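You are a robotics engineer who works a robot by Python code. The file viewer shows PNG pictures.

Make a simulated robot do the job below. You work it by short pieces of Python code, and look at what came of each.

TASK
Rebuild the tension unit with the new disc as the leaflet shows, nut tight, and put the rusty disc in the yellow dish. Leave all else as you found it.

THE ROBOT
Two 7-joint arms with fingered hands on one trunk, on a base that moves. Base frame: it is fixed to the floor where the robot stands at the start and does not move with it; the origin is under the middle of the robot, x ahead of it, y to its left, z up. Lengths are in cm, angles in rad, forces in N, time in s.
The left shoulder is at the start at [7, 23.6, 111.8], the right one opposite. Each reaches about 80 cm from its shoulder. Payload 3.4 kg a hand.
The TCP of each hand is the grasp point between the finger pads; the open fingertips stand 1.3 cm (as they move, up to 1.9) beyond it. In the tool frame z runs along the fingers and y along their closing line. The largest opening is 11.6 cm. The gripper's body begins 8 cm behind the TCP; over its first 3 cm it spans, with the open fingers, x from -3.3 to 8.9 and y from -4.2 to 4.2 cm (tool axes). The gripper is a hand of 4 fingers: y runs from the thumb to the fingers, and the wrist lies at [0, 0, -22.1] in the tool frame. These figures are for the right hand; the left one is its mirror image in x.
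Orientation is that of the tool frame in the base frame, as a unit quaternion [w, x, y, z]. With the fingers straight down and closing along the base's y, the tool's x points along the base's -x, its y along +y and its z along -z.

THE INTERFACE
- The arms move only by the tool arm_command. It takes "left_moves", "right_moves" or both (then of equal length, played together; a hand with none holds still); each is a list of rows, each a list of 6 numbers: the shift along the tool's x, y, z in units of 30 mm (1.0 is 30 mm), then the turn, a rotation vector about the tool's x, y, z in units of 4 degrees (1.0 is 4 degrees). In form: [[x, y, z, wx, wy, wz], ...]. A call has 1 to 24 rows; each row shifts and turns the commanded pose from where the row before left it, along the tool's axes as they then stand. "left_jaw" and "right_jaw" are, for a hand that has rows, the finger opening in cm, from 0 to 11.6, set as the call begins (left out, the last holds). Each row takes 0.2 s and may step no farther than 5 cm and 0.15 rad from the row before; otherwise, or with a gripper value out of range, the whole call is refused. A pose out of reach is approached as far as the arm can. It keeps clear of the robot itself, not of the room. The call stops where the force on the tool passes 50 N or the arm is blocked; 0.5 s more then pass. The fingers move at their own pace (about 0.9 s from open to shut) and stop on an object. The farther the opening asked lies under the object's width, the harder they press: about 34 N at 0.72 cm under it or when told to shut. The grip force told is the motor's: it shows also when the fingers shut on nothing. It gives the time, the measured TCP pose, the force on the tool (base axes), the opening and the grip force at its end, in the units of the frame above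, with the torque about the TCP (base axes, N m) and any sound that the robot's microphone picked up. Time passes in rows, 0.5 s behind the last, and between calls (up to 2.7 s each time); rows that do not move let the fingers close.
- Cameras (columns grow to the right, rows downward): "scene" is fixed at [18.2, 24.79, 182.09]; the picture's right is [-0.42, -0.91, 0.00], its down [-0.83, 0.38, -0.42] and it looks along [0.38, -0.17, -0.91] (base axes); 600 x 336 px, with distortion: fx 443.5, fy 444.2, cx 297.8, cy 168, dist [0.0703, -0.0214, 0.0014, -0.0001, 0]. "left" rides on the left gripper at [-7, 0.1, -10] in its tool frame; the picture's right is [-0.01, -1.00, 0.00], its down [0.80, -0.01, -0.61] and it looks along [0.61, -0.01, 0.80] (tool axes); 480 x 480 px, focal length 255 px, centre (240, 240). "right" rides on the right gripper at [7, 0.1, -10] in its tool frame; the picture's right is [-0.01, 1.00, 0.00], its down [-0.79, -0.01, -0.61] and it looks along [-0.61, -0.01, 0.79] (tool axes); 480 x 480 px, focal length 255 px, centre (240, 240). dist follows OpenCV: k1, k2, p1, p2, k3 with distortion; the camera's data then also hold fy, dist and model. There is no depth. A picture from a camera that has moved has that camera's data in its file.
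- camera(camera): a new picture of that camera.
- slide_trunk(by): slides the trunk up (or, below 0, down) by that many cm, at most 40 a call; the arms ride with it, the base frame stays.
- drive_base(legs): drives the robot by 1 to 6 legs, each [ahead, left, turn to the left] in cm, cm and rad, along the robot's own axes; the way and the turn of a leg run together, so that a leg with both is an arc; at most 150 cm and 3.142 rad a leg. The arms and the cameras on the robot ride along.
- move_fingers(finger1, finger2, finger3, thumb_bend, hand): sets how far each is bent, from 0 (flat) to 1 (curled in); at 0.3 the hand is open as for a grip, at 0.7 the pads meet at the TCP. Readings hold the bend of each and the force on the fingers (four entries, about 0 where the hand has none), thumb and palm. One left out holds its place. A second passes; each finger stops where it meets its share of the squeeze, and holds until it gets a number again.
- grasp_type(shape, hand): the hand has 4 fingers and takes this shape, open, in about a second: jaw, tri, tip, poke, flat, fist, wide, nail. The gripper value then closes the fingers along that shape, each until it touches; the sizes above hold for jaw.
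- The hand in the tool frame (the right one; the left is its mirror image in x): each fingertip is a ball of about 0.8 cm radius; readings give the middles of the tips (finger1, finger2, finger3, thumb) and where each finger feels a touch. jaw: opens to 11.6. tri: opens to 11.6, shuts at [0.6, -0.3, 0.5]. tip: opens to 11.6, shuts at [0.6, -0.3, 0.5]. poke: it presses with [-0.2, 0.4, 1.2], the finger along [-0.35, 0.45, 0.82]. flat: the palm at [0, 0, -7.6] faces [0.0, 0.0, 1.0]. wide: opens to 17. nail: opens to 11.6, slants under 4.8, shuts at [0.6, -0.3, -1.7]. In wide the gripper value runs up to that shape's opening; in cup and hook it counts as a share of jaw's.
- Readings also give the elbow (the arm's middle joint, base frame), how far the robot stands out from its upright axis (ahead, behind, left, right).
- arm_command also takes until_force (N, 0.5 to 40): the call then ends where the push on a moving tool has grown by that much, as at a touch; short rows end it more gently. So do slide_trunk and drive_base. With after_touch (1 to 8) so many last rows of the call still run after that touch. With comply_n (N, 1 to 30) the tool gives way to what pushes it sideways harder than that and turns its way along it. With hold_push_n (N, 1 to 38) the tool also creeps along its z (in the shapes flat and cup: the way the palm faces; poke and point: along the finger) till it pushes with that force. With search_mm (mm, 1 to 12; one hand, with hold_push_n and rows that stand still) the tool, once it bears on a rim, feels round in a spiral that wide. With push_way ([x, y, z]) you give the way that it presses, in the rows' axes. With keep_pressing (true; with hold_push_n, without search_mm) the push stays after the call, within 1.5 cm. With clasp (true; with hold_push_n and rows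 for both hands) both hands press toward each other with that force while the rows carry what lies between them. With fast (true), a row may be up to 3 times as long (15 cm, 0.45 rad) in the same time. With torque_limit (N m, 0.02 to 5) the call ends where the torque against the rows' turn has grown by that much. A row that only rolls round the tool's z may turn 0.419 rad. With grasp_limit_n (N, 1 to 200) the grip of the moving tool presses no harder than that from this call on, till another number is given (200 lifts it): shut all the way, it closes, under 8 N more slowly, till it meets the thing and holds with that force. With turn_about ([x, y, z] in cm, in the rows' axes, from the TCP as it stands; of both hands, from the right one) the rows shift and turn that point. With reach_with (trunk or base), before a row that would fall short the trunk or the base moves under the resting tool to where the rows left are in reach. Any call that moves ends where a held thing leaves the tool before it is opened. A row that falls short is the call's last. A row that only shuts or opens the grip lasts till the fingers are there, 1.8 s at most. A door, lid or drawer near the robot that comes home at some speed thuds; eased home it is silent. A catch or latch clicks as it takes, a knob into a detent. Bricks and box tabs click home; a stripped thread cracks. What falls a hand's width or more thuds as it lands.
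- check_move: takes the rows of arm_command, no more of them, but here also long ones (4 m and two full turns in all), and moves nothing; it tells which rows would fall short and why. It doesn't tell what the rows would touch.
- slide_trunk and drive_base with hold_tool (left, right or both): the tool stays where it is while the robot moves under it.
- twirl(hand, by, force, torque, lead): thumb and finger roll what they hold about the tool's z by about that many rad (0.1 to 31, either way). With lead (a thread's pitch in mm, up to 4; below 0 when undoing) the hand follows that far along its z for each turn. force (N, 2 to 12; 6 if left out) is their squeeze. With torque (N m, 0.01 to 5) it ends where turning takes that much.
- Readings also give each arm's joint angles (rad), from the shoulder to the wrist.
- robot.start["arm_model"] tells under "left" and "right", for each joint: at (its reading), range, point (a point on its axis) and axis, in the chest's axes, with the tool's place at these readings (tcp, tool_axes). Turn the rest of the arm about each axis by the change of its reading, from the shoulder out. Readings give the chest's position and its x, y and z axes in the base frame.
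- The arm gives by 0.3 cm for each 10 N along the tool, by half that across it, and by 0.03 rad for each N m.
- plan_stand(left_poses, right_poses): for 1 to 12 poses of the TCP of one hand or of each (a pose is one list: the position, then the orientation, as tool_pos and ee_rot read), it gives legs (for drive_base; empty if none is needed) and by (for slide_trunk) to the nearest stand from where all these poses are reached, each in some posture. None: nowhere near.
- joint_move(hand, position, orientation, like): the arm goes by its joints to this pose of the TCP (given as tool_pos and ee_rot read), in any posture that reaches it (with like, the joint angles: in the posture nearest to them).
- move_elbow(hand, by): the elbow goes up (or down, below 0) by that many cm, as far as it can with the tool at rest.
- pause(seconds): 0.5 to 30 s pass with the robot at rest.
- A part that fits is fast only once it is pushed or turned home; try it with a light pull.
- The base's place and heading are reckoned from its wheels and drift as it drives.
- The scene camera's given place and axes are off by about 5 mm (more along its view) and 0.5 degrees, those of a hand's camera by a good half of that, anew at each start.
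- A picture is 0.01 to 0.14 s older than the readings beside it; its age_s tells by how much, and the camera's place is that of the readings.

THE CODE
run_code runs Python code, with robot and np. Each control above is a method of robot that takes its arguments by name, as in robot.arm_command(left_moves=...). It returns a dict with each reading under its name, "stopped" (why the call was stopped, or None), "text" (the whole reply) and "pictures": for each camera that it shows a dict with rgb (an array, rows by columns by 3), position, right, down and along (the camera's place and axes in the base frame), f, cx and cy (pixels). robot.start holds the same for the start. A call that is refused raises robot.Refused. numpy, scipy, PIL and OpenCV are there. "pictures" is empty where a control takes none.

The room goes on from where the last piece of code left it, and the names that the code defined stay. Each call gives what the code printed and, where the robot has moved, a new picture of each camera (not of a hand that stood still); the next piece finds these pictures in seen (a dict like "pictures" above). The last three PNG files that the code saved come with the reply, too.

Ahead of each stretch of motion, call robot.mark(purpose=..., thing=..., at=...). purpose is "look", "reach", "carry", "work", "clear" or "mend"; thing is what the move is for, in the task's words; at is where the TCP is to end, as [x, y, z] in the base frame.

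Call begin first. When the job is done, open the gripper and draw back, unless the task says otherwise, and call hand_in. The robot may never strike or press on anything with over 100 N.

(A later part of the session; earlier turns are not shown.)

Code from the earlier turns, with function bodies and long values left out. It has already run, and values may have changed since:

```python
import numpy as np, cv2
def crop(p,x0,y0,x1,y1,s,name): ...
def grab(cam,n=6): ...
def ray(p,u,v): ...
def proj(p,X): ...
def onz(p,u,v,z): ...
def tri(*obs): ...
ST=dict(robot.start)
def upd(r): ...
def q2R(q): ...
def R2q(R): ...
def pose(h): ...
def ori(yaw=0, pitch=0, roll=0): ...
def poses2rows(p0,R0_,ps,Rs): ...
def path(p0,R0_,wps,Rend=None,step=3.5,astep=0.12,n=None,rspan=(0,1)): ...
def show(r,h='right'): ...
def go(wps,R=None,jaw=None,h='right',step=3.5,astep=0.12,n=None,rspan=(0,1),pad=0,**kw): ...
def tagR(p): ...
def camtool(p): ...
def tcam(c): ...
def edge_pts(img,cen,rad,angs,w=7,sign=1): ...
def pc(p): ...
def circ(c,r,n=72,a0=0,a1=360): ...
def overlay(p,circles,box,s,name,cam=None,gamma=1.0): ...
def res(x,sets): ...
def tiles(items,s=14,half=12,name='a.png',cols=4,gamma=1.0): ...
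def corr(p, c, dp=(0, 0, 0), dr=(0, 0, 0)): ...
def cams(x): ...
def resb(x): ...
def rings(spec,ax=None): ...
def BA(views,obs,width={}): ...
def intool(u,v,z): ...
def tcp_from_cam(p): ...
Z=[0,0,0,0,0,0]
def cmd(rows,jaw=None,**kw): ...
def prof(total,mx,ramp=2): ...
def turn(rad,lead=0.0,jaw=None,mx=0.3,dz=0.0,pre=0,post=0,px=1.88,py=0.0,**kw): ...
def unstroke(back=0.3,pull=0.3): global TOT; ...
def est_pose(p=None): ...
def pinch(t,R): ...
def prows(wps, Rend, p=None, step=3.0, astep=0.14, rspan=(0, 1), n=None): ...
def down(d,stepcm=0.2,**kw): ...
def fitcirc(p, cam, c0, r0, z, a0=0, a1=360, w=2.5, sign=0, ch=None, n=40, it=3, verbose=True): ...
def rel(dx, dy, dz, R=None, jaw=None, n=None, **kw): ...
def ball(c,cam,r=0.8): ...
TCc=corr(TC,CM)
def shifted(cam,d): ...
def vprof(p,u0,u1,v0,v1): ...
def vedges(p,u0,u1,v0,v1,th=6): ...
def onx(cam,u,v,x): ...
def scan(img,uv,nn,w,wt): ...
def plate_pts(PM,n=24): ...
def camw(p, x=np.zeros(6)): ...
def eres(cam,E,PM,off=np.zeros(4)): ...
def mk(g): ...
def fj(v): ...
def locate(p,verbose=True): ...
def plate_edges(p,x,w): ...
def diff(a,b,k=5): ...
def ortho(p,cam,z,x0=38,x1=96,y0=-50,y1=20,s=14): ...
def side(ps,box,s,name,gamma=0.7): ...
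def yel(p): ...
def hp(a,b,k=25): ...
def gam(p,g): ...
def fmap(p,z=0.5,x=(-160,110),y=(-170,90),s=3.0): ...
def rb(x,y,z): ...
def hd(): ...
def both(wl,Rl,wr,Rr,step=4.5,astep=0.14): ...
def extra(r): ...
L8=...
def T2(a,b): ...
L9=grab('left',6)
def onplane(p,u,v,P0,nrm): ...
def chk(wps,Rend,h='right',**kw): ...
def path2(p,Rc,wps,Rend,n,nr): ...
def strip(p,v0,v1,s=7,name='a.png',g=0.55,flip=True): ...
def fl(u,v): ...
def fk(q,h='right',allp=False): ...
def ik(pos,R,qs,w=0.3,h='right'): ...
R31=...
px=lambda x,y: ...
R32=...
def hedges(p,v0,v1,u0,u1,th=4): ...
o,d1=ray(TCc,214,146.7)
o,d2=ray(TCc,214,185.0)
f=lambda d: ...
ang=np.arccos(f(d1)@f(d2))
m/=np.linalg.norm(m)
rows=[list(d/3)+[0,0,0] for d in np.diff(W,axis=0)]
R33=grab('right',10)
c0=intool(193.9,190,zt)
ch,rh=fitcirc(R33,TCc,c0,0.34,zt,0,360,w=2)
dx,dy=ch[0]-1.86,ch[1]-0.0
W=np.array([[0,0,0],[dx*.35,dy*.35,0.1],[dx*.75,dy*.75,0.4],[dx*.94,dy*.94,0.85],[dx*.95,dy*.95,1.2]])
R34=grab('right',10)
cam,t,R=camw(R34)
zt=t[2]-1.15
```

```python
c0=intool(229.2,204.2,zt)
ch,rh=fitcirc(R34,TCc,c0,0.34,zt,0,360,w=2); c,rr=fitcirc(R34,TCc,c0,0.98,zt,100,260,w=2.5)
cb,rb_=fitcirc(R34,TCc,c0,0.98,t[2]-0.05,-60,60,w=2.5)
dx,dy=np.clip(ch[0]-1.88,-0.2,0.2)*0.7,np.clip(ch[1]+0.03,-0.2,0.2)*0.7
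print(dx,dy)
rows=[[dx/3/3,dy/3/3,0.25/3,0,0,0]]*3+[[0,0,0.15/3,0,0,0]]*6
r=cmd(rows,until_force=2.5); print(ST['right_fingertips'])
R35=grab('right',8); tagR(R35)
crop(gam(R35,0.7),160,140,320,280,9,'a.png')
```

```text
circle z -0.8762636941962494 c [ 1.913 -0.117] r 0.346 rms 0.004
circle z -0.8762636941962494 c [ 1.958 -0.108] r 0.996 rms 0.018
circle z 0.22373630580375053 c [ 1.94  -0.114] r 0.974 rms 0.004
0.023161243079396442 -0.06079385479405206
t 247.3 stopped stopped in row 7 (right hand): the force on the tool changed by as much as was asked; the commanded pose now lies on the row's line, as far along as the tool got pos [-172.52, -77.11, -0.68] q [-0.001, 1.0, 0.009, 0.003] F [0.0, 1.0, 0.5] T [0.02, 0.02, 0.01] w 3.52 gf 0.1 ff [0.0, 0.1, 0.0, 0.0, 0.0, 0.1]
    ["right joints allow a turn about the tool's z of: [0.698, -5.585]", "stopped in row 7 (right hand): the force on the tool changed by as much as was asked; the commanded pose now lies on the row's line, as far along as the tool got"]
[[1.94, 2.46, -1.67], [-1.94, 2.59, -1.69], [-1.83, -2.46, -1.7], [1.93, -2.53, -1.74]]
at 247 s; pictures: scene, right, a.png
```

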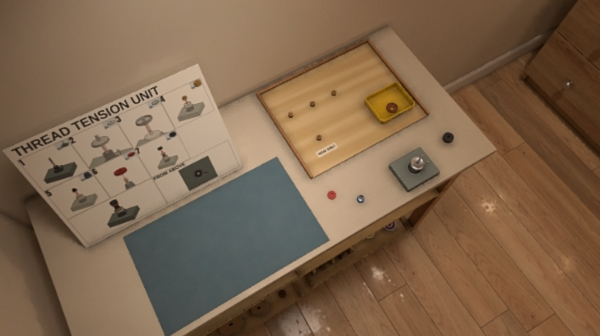

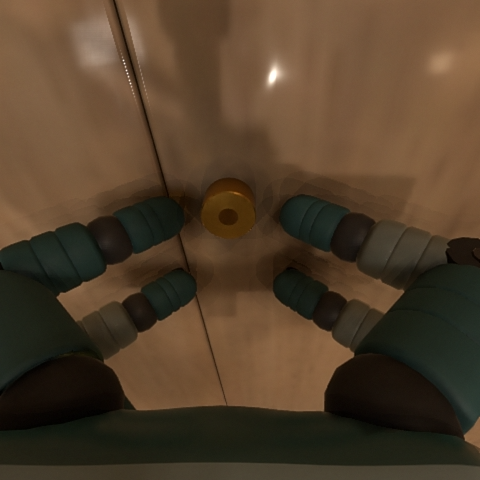

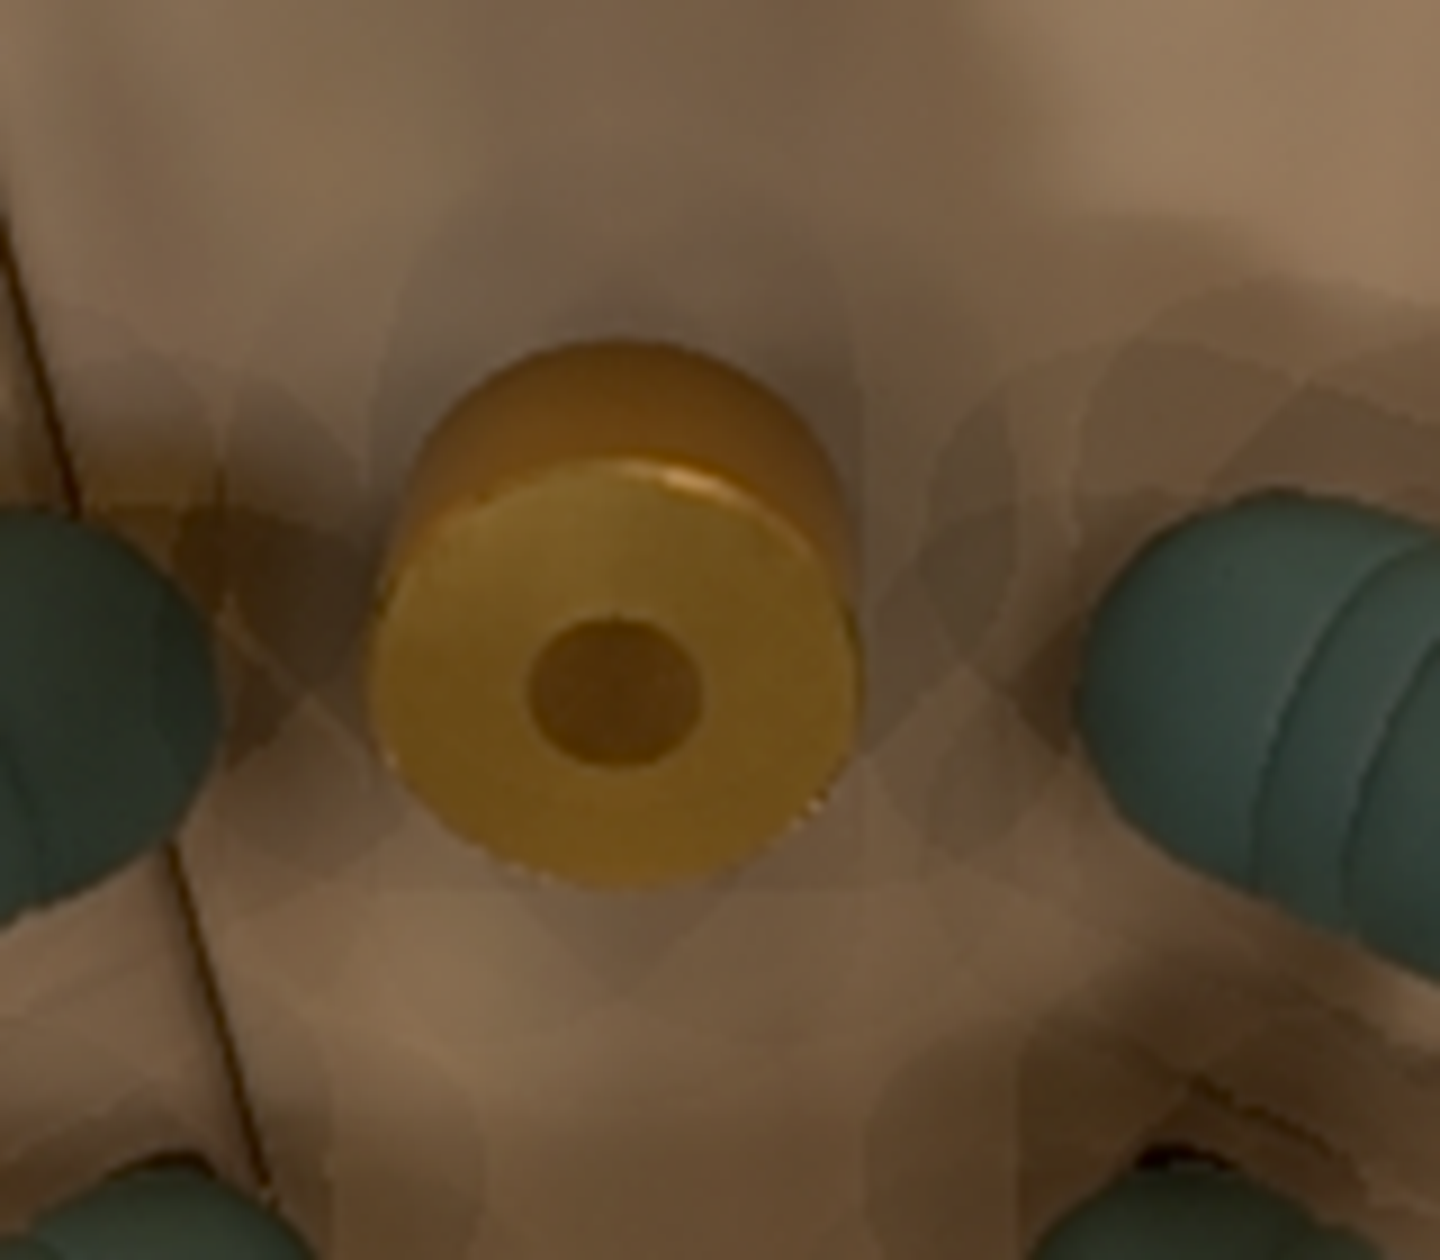

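```python
r=cmd([Z]*2,hold_push_n=3); print(ST['right_fingertips'])
r=cmd([Z]*3,jaw=0,grasp_limit_n=6,hold_push_n=3); print(ST['right_fingertips'],ST.get('right_touch'))
R36=grab('right',8); tagR(R36)
crop(gam(R36,0.7),160,140,320,280,9,'a.png')
```

```text
t 248.0 stopped None pos [-172.57, -77.01, -0.78] q [-0.001, 1.0, 0.009, 0.003] F [1.4, 1.3, 3.8] T [0.09, 0.03, -0.02] w 3.5 gf 0.0 ff [0.1, 0.1, 1.6, 0.1, 1.9, 0.0]
    ["right joints allow a turn about the tool's z of: [0.698, -5.585]"]
[[1.94, 2.46, -1.67], [-1.94, 2.59, -1.69], [-1.83, -2.46, -1.7], [1.93, -2.53, -1.74]]
t 249.3 stopped None pos [-172.61, -77.12, -0.9] q [0.0, 1.0, 0.009, 0.004] F [0.1, 0.1, 0.9] T [-0.01, 0.0, 0.05] w 1.23 gf 0.1 ff [0.8, 0.3, 0.5, 0.0, 1.1, 0.0]
    ["right joints allow a turn about the tool's z of: [0.698, -5.585]"]
[[1.88, 1.71, -1.79], [-1.91, 0.81, -1.75], [-1.88, -0.91, -1.81], [1.89, -1.59, -1.86]] [[1.8, 1.19, -1.39], None, [-2.36, -0.59, -0.87], [1.68, -1.09, -1.46]]
at 249 s; pictures: scene, right, a.png
```

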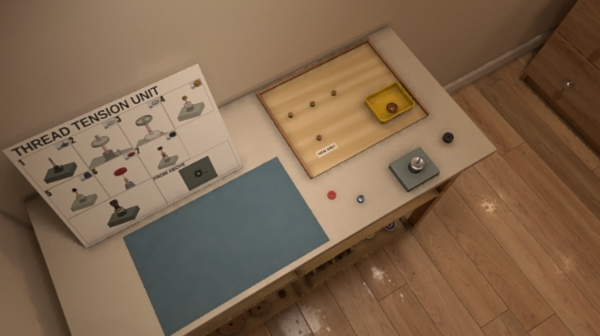

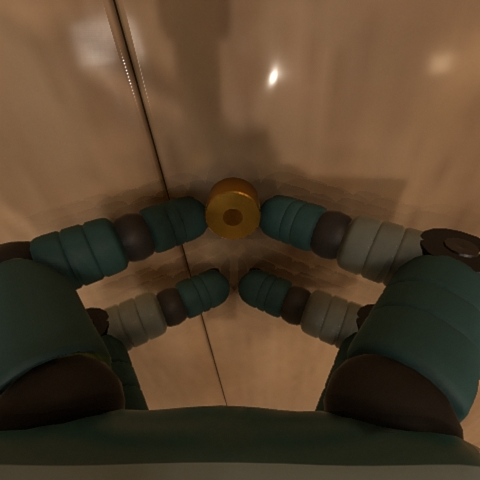

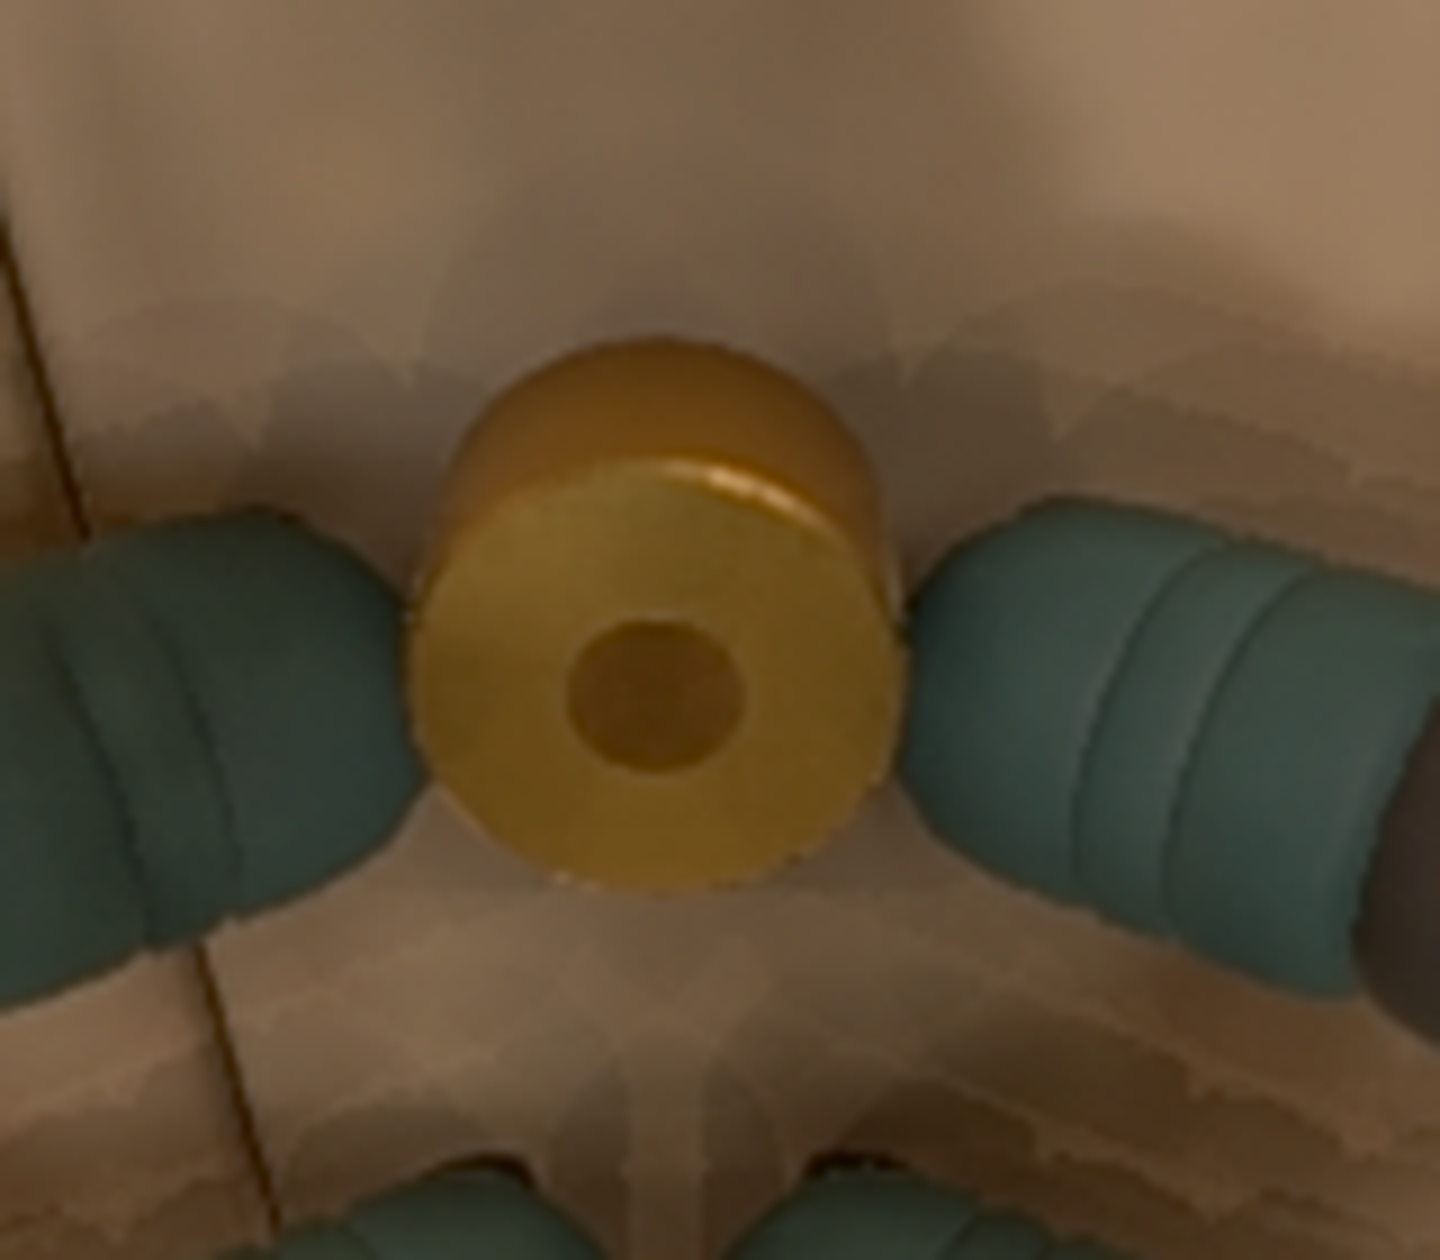

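```python
r=cmd([Z]*2,jaw=0,grasp_limit_n=6); print(ST['right_fingertips'],ST.get('right_touch'))
R37=grab('right',6); tagR(R37)
ff=ST['right_finger forces']
if ff[0]>1.8:
    r=cmd([[0,0,-d/3,0,0,0] for d in (0.3,0.6,0.8,0.8,0.5)]); print(ST['right_fingertips'],ST.get('right_touch'))
R38=grab('right',8); tagR(R38)
tiles([(R36,232,214,'touch'),(R37,232,214,'grip'),(R38,232,214,'lift')],s=6,half=45,name='a.png',cols=3,gamma=0.6)
```

```text
t 250.0 stopped None pos [-172.59, -77.11, -0.94] q [0.0, 1.0, 0.008, 0.004] F [-0.2, -0.2, -0.1] T [-0.01, 0.01, 0.0] w 1.0 gf 6.1 ff [4.3, 0.1, 0.0, 0.0, 4.7, 0.1]
    ["right joints allow a turn about the tool's z of: [0.698, -5.585]"]
[[1.9, 1.54, -1.82], [-1.91, 0.56, -1.78], [-1.96, -0.68, -1.87], [1.93, -1.52, -1.82]] [[1.99, 1.13, -1.85], None, None, [1.9, -1.03, -1.66]]
t 251.7 stopped None pos [-172.73, -77.02, 2.01] q [-0.001, 1.0, 0.008, 0.003] F [-0.3, -0.2, -0.9] T [0.01, 0.03, -0.01] w 1.01 gf 2.9 ff [2.7, 0.0, 0.1, 0.0, 2.7, 0.1]
    ["right joints allow a turn about the tool's z of: [0.698, -5.76]"]
[[1.9, 1.54, -1.82], [-1.91, 0.56, -1.78], [-1.96, -0.68, -1.87], [1.86, -1.65, -1.69]] [[1.94, 0.96, -1.88], None, None, [1.94, -0.97, -1.79]]
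at 252 s; pictures: scene, right, a.png
```

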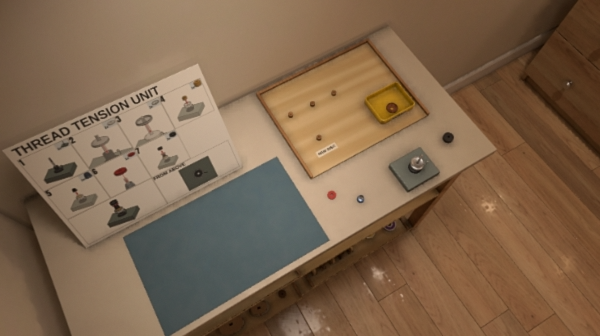

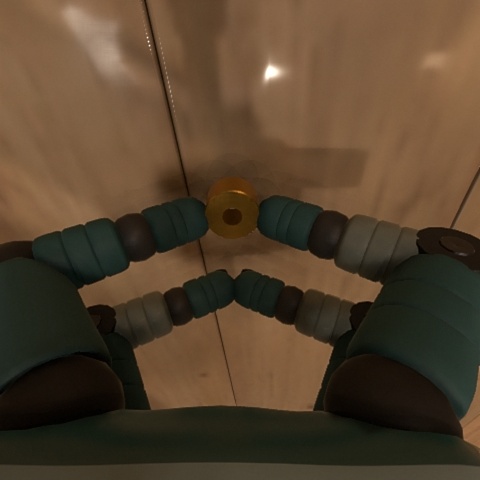

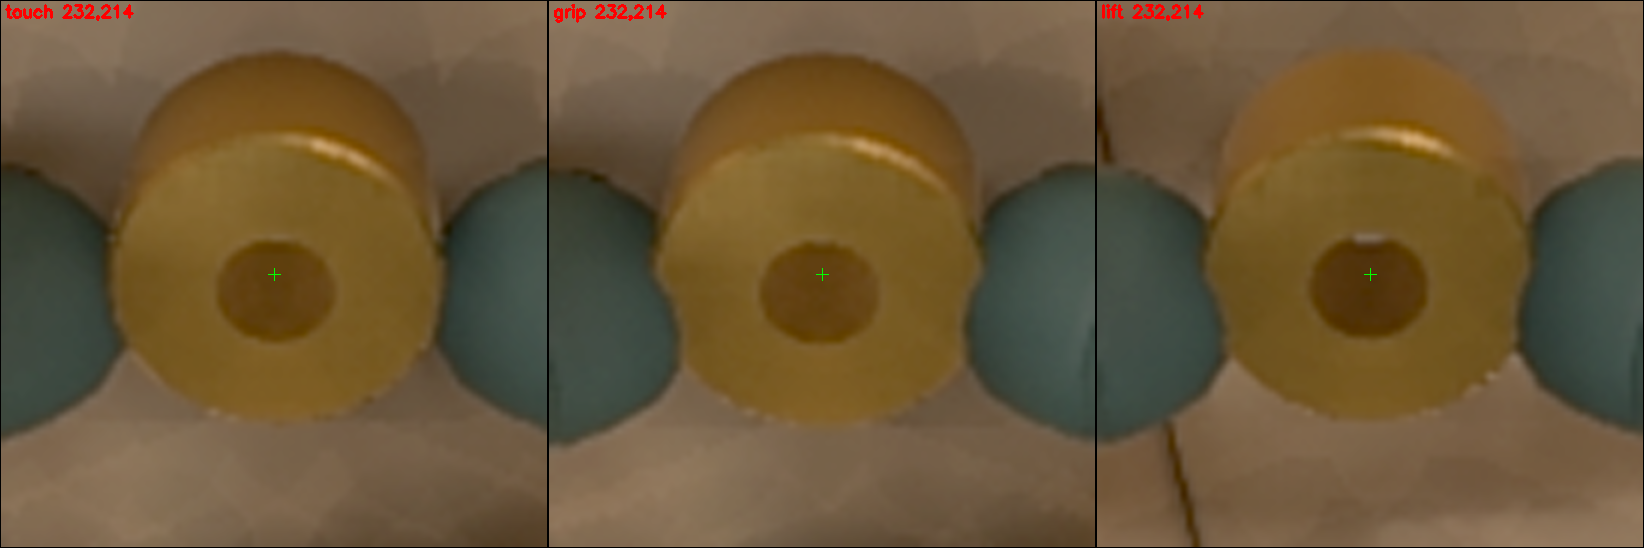

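```python
def hole(p,z=-2.03,r=0.34,c0=None,verbose=False):
    c,rh=fitcirc(p,TCc,c0 if c0 is not None else intool(232,216.3,z),r,z,0,360,w=2,verbose=verbose); return np.r_[c[:2].round(3),round(rh,3)]
def botm(p,z=-0.93):
    c,rh=fitcirc(p,TCc,[1.9,0,z],0.97,z,-55,55,w=2.5,verbose=False); return round(c[0]+rh,3)
r=upd(robot.pause(seconds=3)); show(r); print(ST['right_fingertips'],ST.get('right_touch'))
R39=grab('right',10); tagR(R39)
for P_ in (R36,R37,R38,R39): print(hole(P_),botm(P_))
tiles([(R37,232,214,'grip'),(R38,232,214,'lift'),(R39,232,214,'3 s')],s=6,half=45,name='a.png',cols=3,gamma=0.6)
```

```text
t 254.7 stopped None pos [-172.72, -77.03, 2.01] q [-0.001, 1.0, 0.008, 0.003] F [0.8, 0.4, 0.5] T [0.01, 0.04, -0.01] w 1.01 gf 3.2 ff [2.6, 0.1, 0.0, 0.0, 2.6, 0.0]
[[1.9, 1.54, -1.82], [-1.91, 0.56, -1.78], [-1.96, -0.68, -1.87], [1.86, -1.65, -1.69]] [[2.04, 1.0, -1.76], None, None, [2.07, -0.96, -1.81]]
[2.067 0.037 0.342] 3.049
[2.054 0.013 0.345] 3.042
[2.088 0.021 0.339] 3.068
[2.089 0.021 0.339] 3.069
at 255 s; pictures: scene, a.png
```

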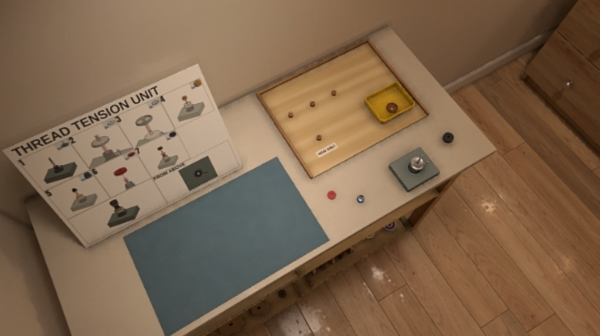

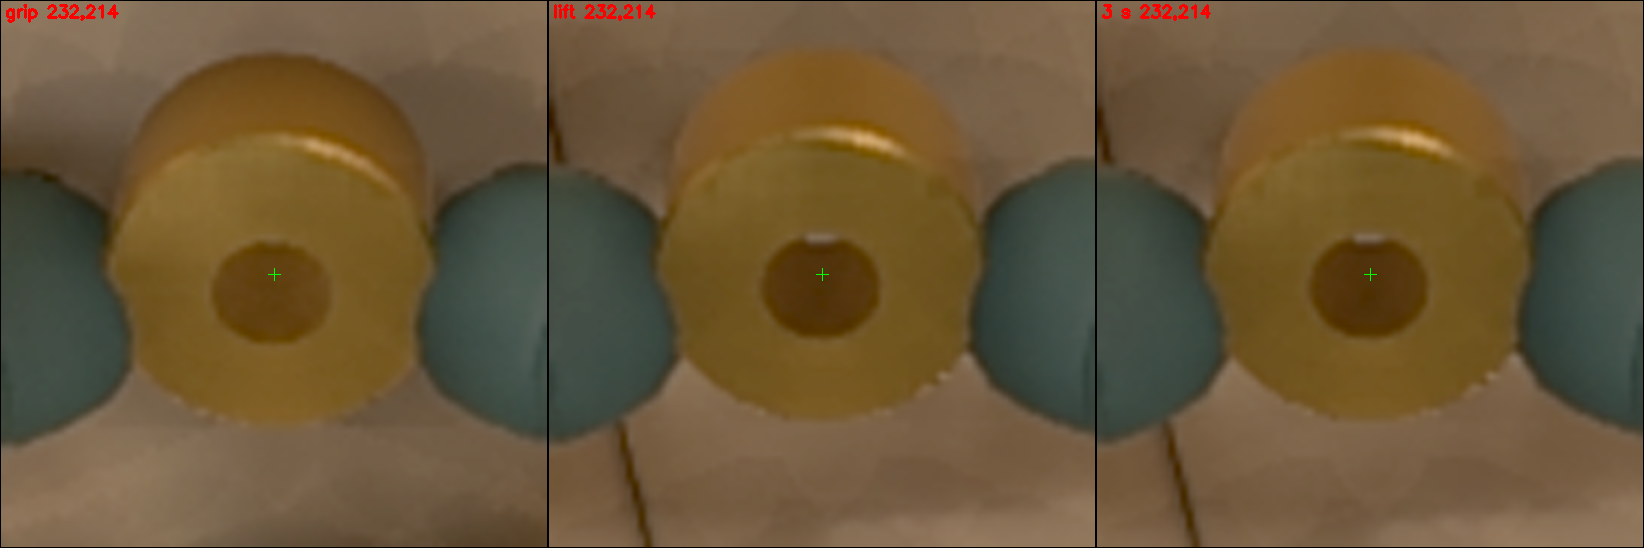

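```python
def arc(a,b):
    d=np.array(b[:2])-np.array(a[:2]); w=b[2]-a[2]; h=a[2]+w/2; k=1 if abs(w)<1e-6 else w/(2*np.sin(w/2))
    return [float(k*(d[0]*np.cos(h)+d[1]*np.sin(h))),float(k*(-d[0]*np.sin(h)+d[1]*np.cos(h))),float(w)]
robot.mark(purpose='mend',thing='carry the brass spacer back to the table',at=[8,-16,8])
r=cmd([[0.1,0,-d/3,0,0,0] for d in (0.6,1.2,1.5,1.2,0.6)])
b0=ST['robot x, y, heading']; b1=[b0[0]-50*np.cos(b0[2]),b0[1]-50*np.sin(b0[2]),b0[2]]
legs=[[-50,0,0],arc(b1,[-42,-5,0.105])]; print(legs)
r=upd(robot.drive_base(legs=legs)); show(r); print(extra(r),ST['right_fingertips'],ST.get('right_touch'))
R40=grab('right',8); tagR(R40); print(hole(R40),botm(R40))
crop(gam(R40,0.7),0,0,480,420,3,'a.png')
```

```text
t 256.3 stopped None pos [-171.1, -76.94, 7.15] q [-0.001, 1.0, 0.009, 0.001] F [-0.8, -0.1, 0.0] T [0.05, 0.02, 0.05] w 1.01 gf 3.1 ff [2.8, 0.0, 0.0, 0.0, 2.7, 0.0]
    ["right joints allow a turn about the tool's z of: [0.524, -5.934]"]
[[-50, 0, 0], [-50.62499340717855, 62.93698392985317, 2.824]]
t 265.9 stopped None pos [5.18, -13.64, 7.11] q [-0.002, 0.127, 0.992, 0.001] F [-0.4, 0.3, -0.6] T [-0.03, 0.02, -0.01] w 0.99 gf 3.1 ff [2.7, 0.0, 0.0, 0.0, 2.8, 0.1]
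['trunk travel left (down, up): [-4.1, 89.9]', 'robot x, y, heading: [-44.64, -5.89, 0.151]', 'cut short: leg 2'] [[1.9, 1.54, -1.82], [-1.91, 0.56, -1.78], [-1.96, -0.68, -1.87], [1.89, -1.53, -1.76]] [[1.98, 0.95, -1.77], None, None, [2.01, -0.85, -1.76]]
[2.042 0.047 0.341] 3.017
at 266 s; pictures: scene, right, left, a.png
```

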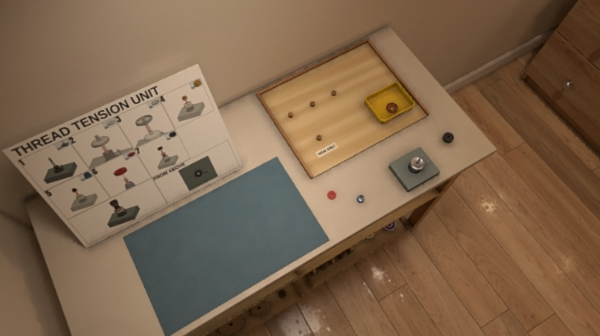

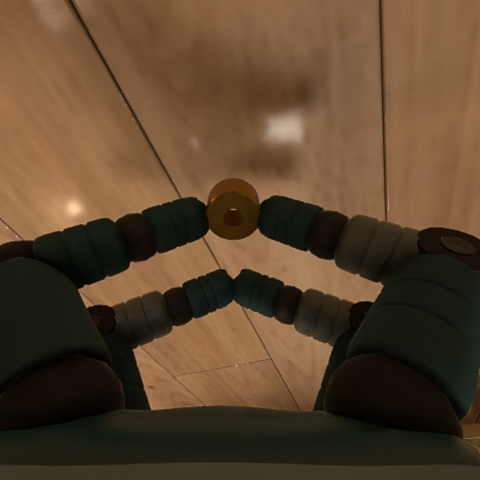

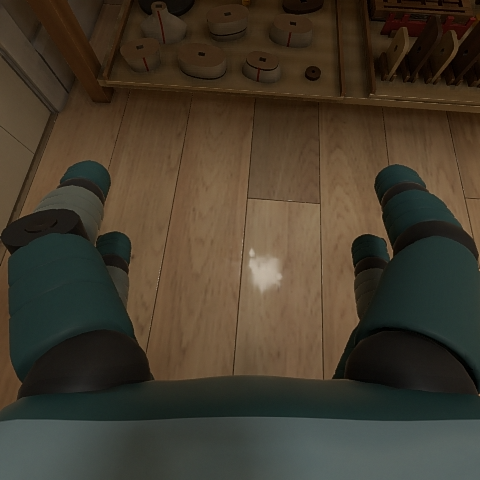

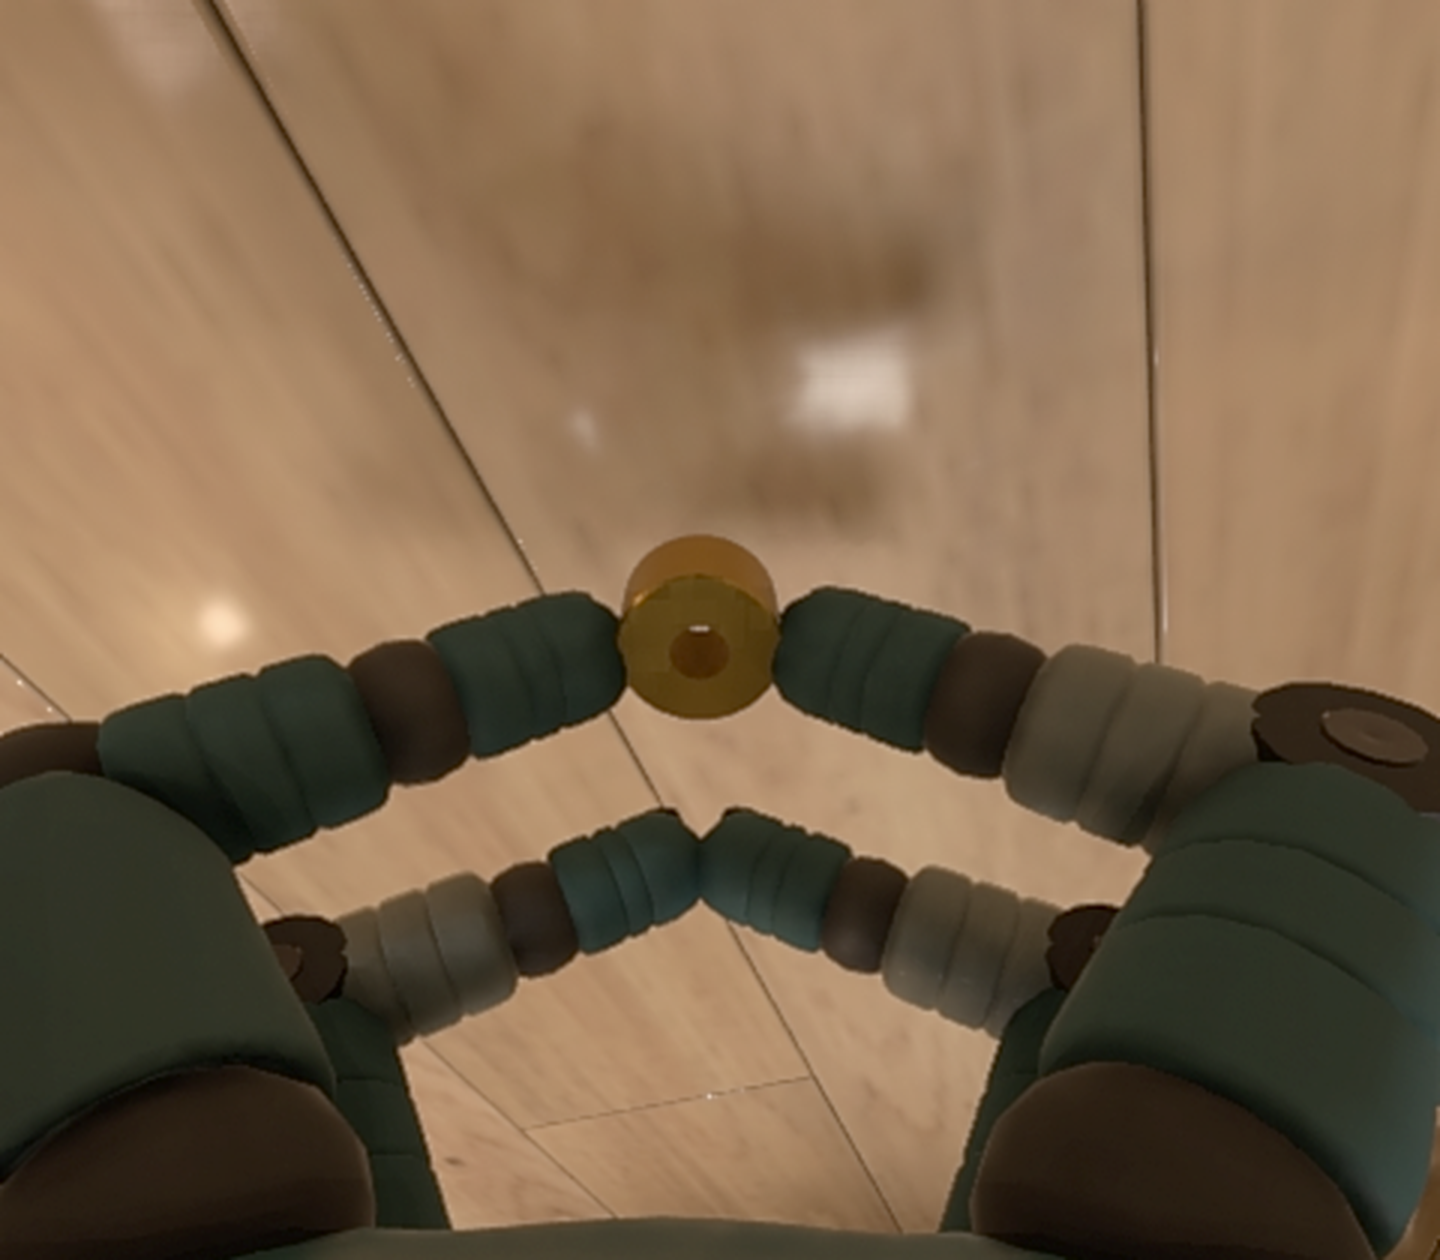

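```python
print(r['text']); print(r['stopped'], r.get('cut short'))
L11=grab('left',8); crop(gam(L11,0.6),0,0,480,240,3.3,'a.png')
print('left leg foot now',onz(L11,111,103,0),' before',onz(L8,462/3.3,752/3.3,0))
print('seam now',onz(L11,249,199,0),onz(L11,320,204,0),' before',onz(L9,654/3.3,826/3.3,0),onz(L9,830/3.3,826/3.3,0))
```

```text
clock: 265.9
left_tool_pos: [4.57, 24.24, 33.17]
left_ee_rot: [0.464, -0.067, 0.882, 0.036]
left_wrist_force: [0.3, 0.0, 0.3]
left_wrist_torque: [0.03, -0.02, -0.01]
left_grip_width: 11.61
left_grip_force: 0.0
left_shape: jaw
left_bend: [0.3, 0.3, 0.3, 0.3]
left_finger forces: [0.0, 0.0, 0.0, 0.1, 0.0, 0.0]
left_fingertips: [[-1.93, 6.57, 0.48], [1.91, 6.66, 0.51], [1.91, -6.6, 0.46], [-1.9, -6.56, 0.46]]
left_joint angles: [1.243, 1.196, -1.508, 2.307, -2.777, 1.148, -0.182]
left_elbow: [-33.01, 44.4, 49.53]
right_tool_pos: [5.18, -13.64, 7.11]
right_ee_rot: [-0.002, 0.127, 0.992, 0.001]
right_wrist_force: [-0.4, 0.3, -0.6]
right_wrist_torque: [-0.03, 0.02, -0.01]
right_grip_width: 0.99
right_grip_force: 3.1
right_shape: nail
right_bend: [0.7, 0.76, 0.76, 0.48]
right_finger forces: [2.7, 0.0, 0.0, 0.0, 2.8, 0.1]
right_fingertips: [[1.9, 1.54, -1.82], [-1.91, 0.56, -1.78], [-1.96, -0.68, -1.87], [1.89, -1.53, -1.76]]
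right_touch: [[1.98, 0.95, -1.77], -, -, [2.01, -0.85, -1.76]]
right_joint angles: [0.527, 0.353, -0.759, 1.377, -2.541, 1.571, 2.58]
right_elbow: [-18.02, -33.43, 31.97]
trunk travel left (down, up): [-4.1, 89.9]
robot x, y, heading: [-44.64, -5.89, 0.151]
stands out: [55.8, 26.3, 54.3, 38.9]
chest position: [-44.38, -5.84, 53.5]
chest axes: [[0.9885, 0.1513, -0.0025], [-0.1513, 0.9885, -0.0005], [0.0024, 0.0008, 1.0]]
cut short: leg 2
None leg 2
left leg foot now [41.72552349 59.04266353  0.        ]  before [38.78857849 61.04105032  0.        ]
seam now [23.29746898 25.18370102  0.        ] [24.48284445 11.47362409  0.        ]  before [21.90961665 27.18848982  0.        ] [23.4202353  13.23890978  0.        ]
at 266 s; pictures: a.png
```

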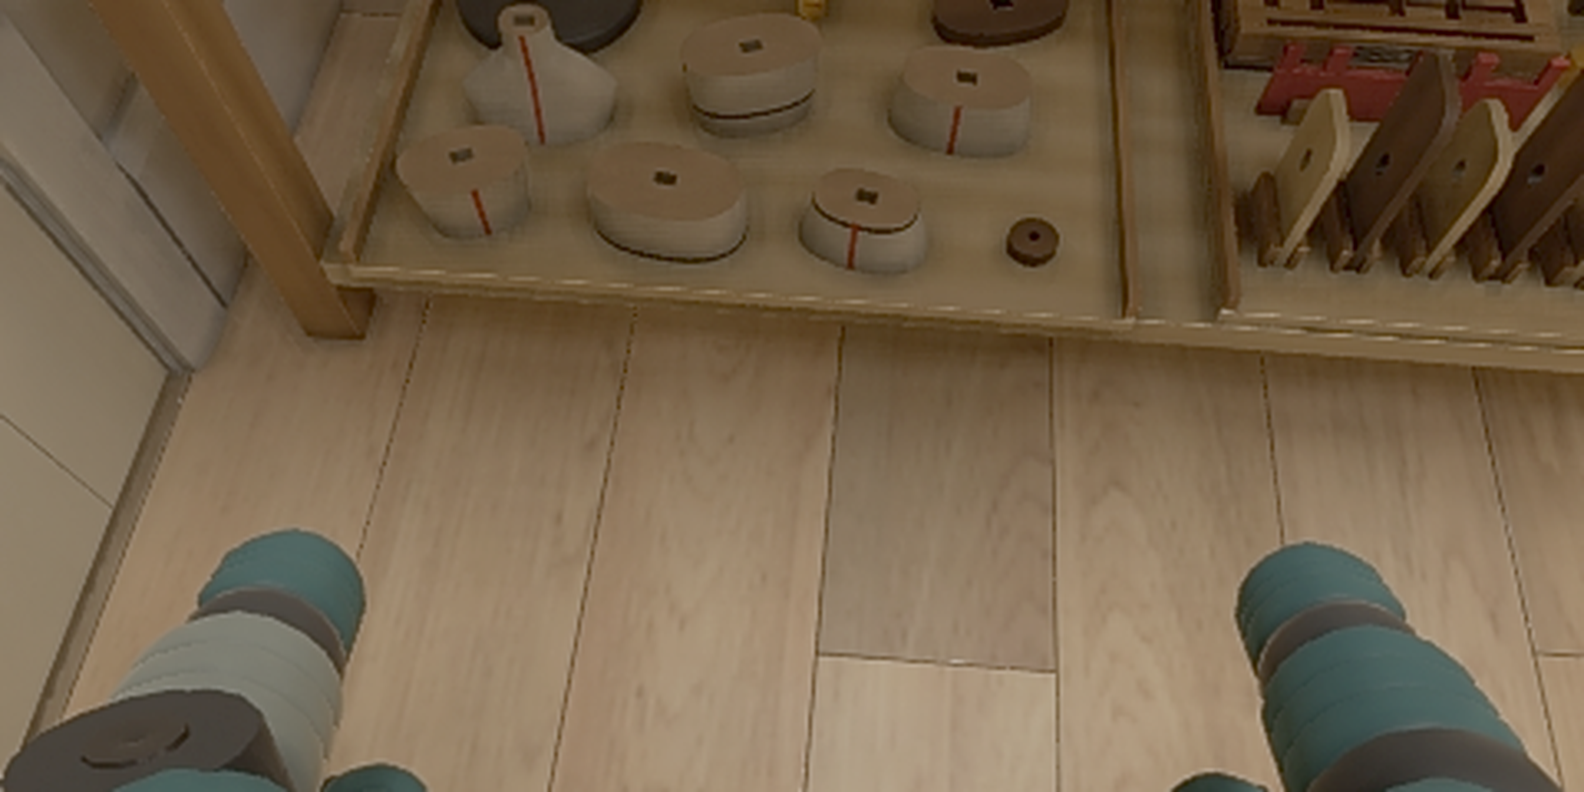

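```python
robot.mark(purpose='mend',thing='carry the brass spacer back to the table',at=[5.2,-13.6,65])
r=upd(robot.slide_trunk(by=40)); show(r)
if r['stopped'] is None:
    r=upd(robot.slide_trunk(by=17.8)); show(r); print(extra(r))
R41=grab('right',6); tagR(R41); print(hole(R41),botm(R41))
p,Rc=pose('right')
rows=path(p,Rc,[rb(46,-23,80),rb(36,-28,93)],ori(hd()+30),step=2.6,astep=0.1)
print(len(rows),robot.check_move(right_moves=rows)['text'])
```

```text
t 271.4 stopped None pos [5.23, -13.52, 47.06] q [-0.002, 0.128, 0.992, 0.001] F [-0.5, -0.2, 1.0] T [-0.04, 0.01, -0.01] w 0.98 gf 2.7 ff [2.4, 0.0, 0.0, 0.0, 2.4, 0.0]
t 274.1 stopped None pos [5.34, -13.75, 64.94] q [-0.002, 0.128, 0.992, 0.001] F [0.0, -0.1, -0.5] T [0.04, -0.03, -0.02] w 0.98 gf 3.3 ff [2.3, 0.0, 0.0, 0.0, 2.2, 0.0]
['trunk travel left (down, up): [-61.9, 32.1]', 'robot x, y, heading: [-44.62, -5.9, 0.151]']
[2.054 0.074 0.338] 3.032
16 every row is in reach
right fingertips at the last pose, as now bent (base frame): [[-7.4, -28.0, 94.8], [-3.8, -26.4, 94.8], [-3.0, -27.4, 94.8], [-5.4, -30.4, 94.8]]
at 274 s; pictures: scene, right, left
```

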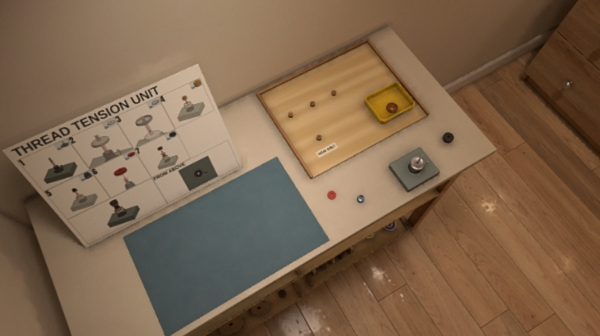

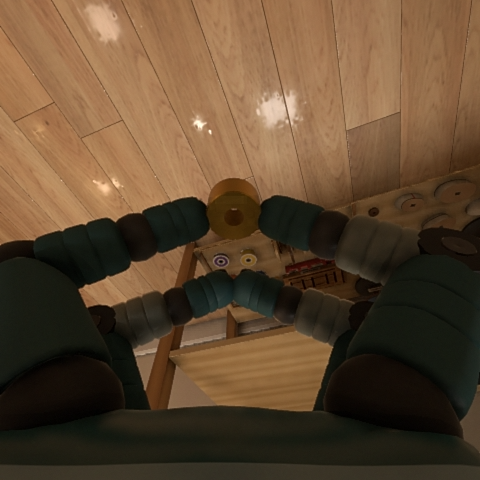

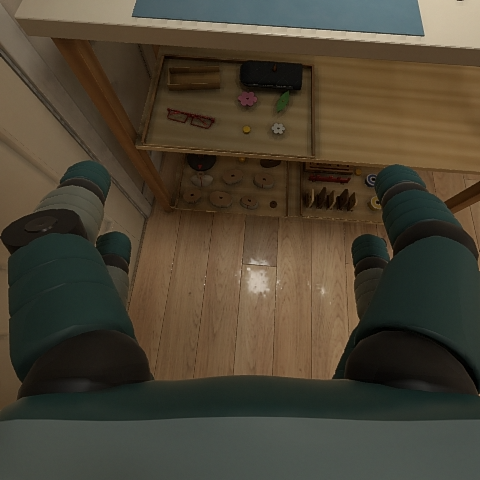

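```python
robot.mark(purpose='carry',thing='brass spacer',at=[50.5,-23.5,93])
r=cmd(rows); print(ST['right_elbow'],ST['right_joint angles'])
R42=grab('right',4); tagR(R42); print(hole(R42),botm(R42))
if r['stopped'] is None and ST['right_finger forces'][0]>1.2:
    legs=[arc(ST['robot x, y, heading'],[11.3,1.2,0.088])]; print(legs)
    r=upd(robot.drive_base(legs=legs)); show(r); print(extra(r))
    R43=grab('right',8); tagR(R43); print(hole(R43),botm(R43))
    crop(gam(R43,0.8),0,0,480,420,3,'a.png')
```

```text
t 277.8 stopped None pos [-4.74, -28.21, 92.8] q [0.001, -0.332, 0.943, 0.001] F [0.6, -0.2, -0.5] T [0.01, 0.02, 0.04] w 0.89 gf 3.7 ff [3.0, 0.0, 0.1, 0.0, 3.0, 0.0]
    ["right joints allow a turn about the tool's z of: [1.047, -4.887]"]
[-21.78, -52.05, 106.36] [0.827, 1.278, -0.639, 2.283, -1.587, 1.854, 1.953]
[2.088 0.053 0.337] 3.049
[[56.37695410162997, 0.3828818612032187, -0.063]]
t 281.3 stopped None pos [48.92, -24.58, 92.8] q [-0.001, -0.297, 0.955, 0.001] F [0.2, -0.8, -0.1] T [0.01, 0.03, 0.02] w 0.94 gf 2.8 ff [2.6, 0.0, 0.0, 0.0, 2.6, 0.1]
['trunk travel left (down, up): [-61.9, 32.1]', 'robot x, y, heading: [10.71, 0.68, 0.079]']
[2.092 0.05  0.346] 3.048
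at 281 s; pictures: scene, right, left, a.png
```

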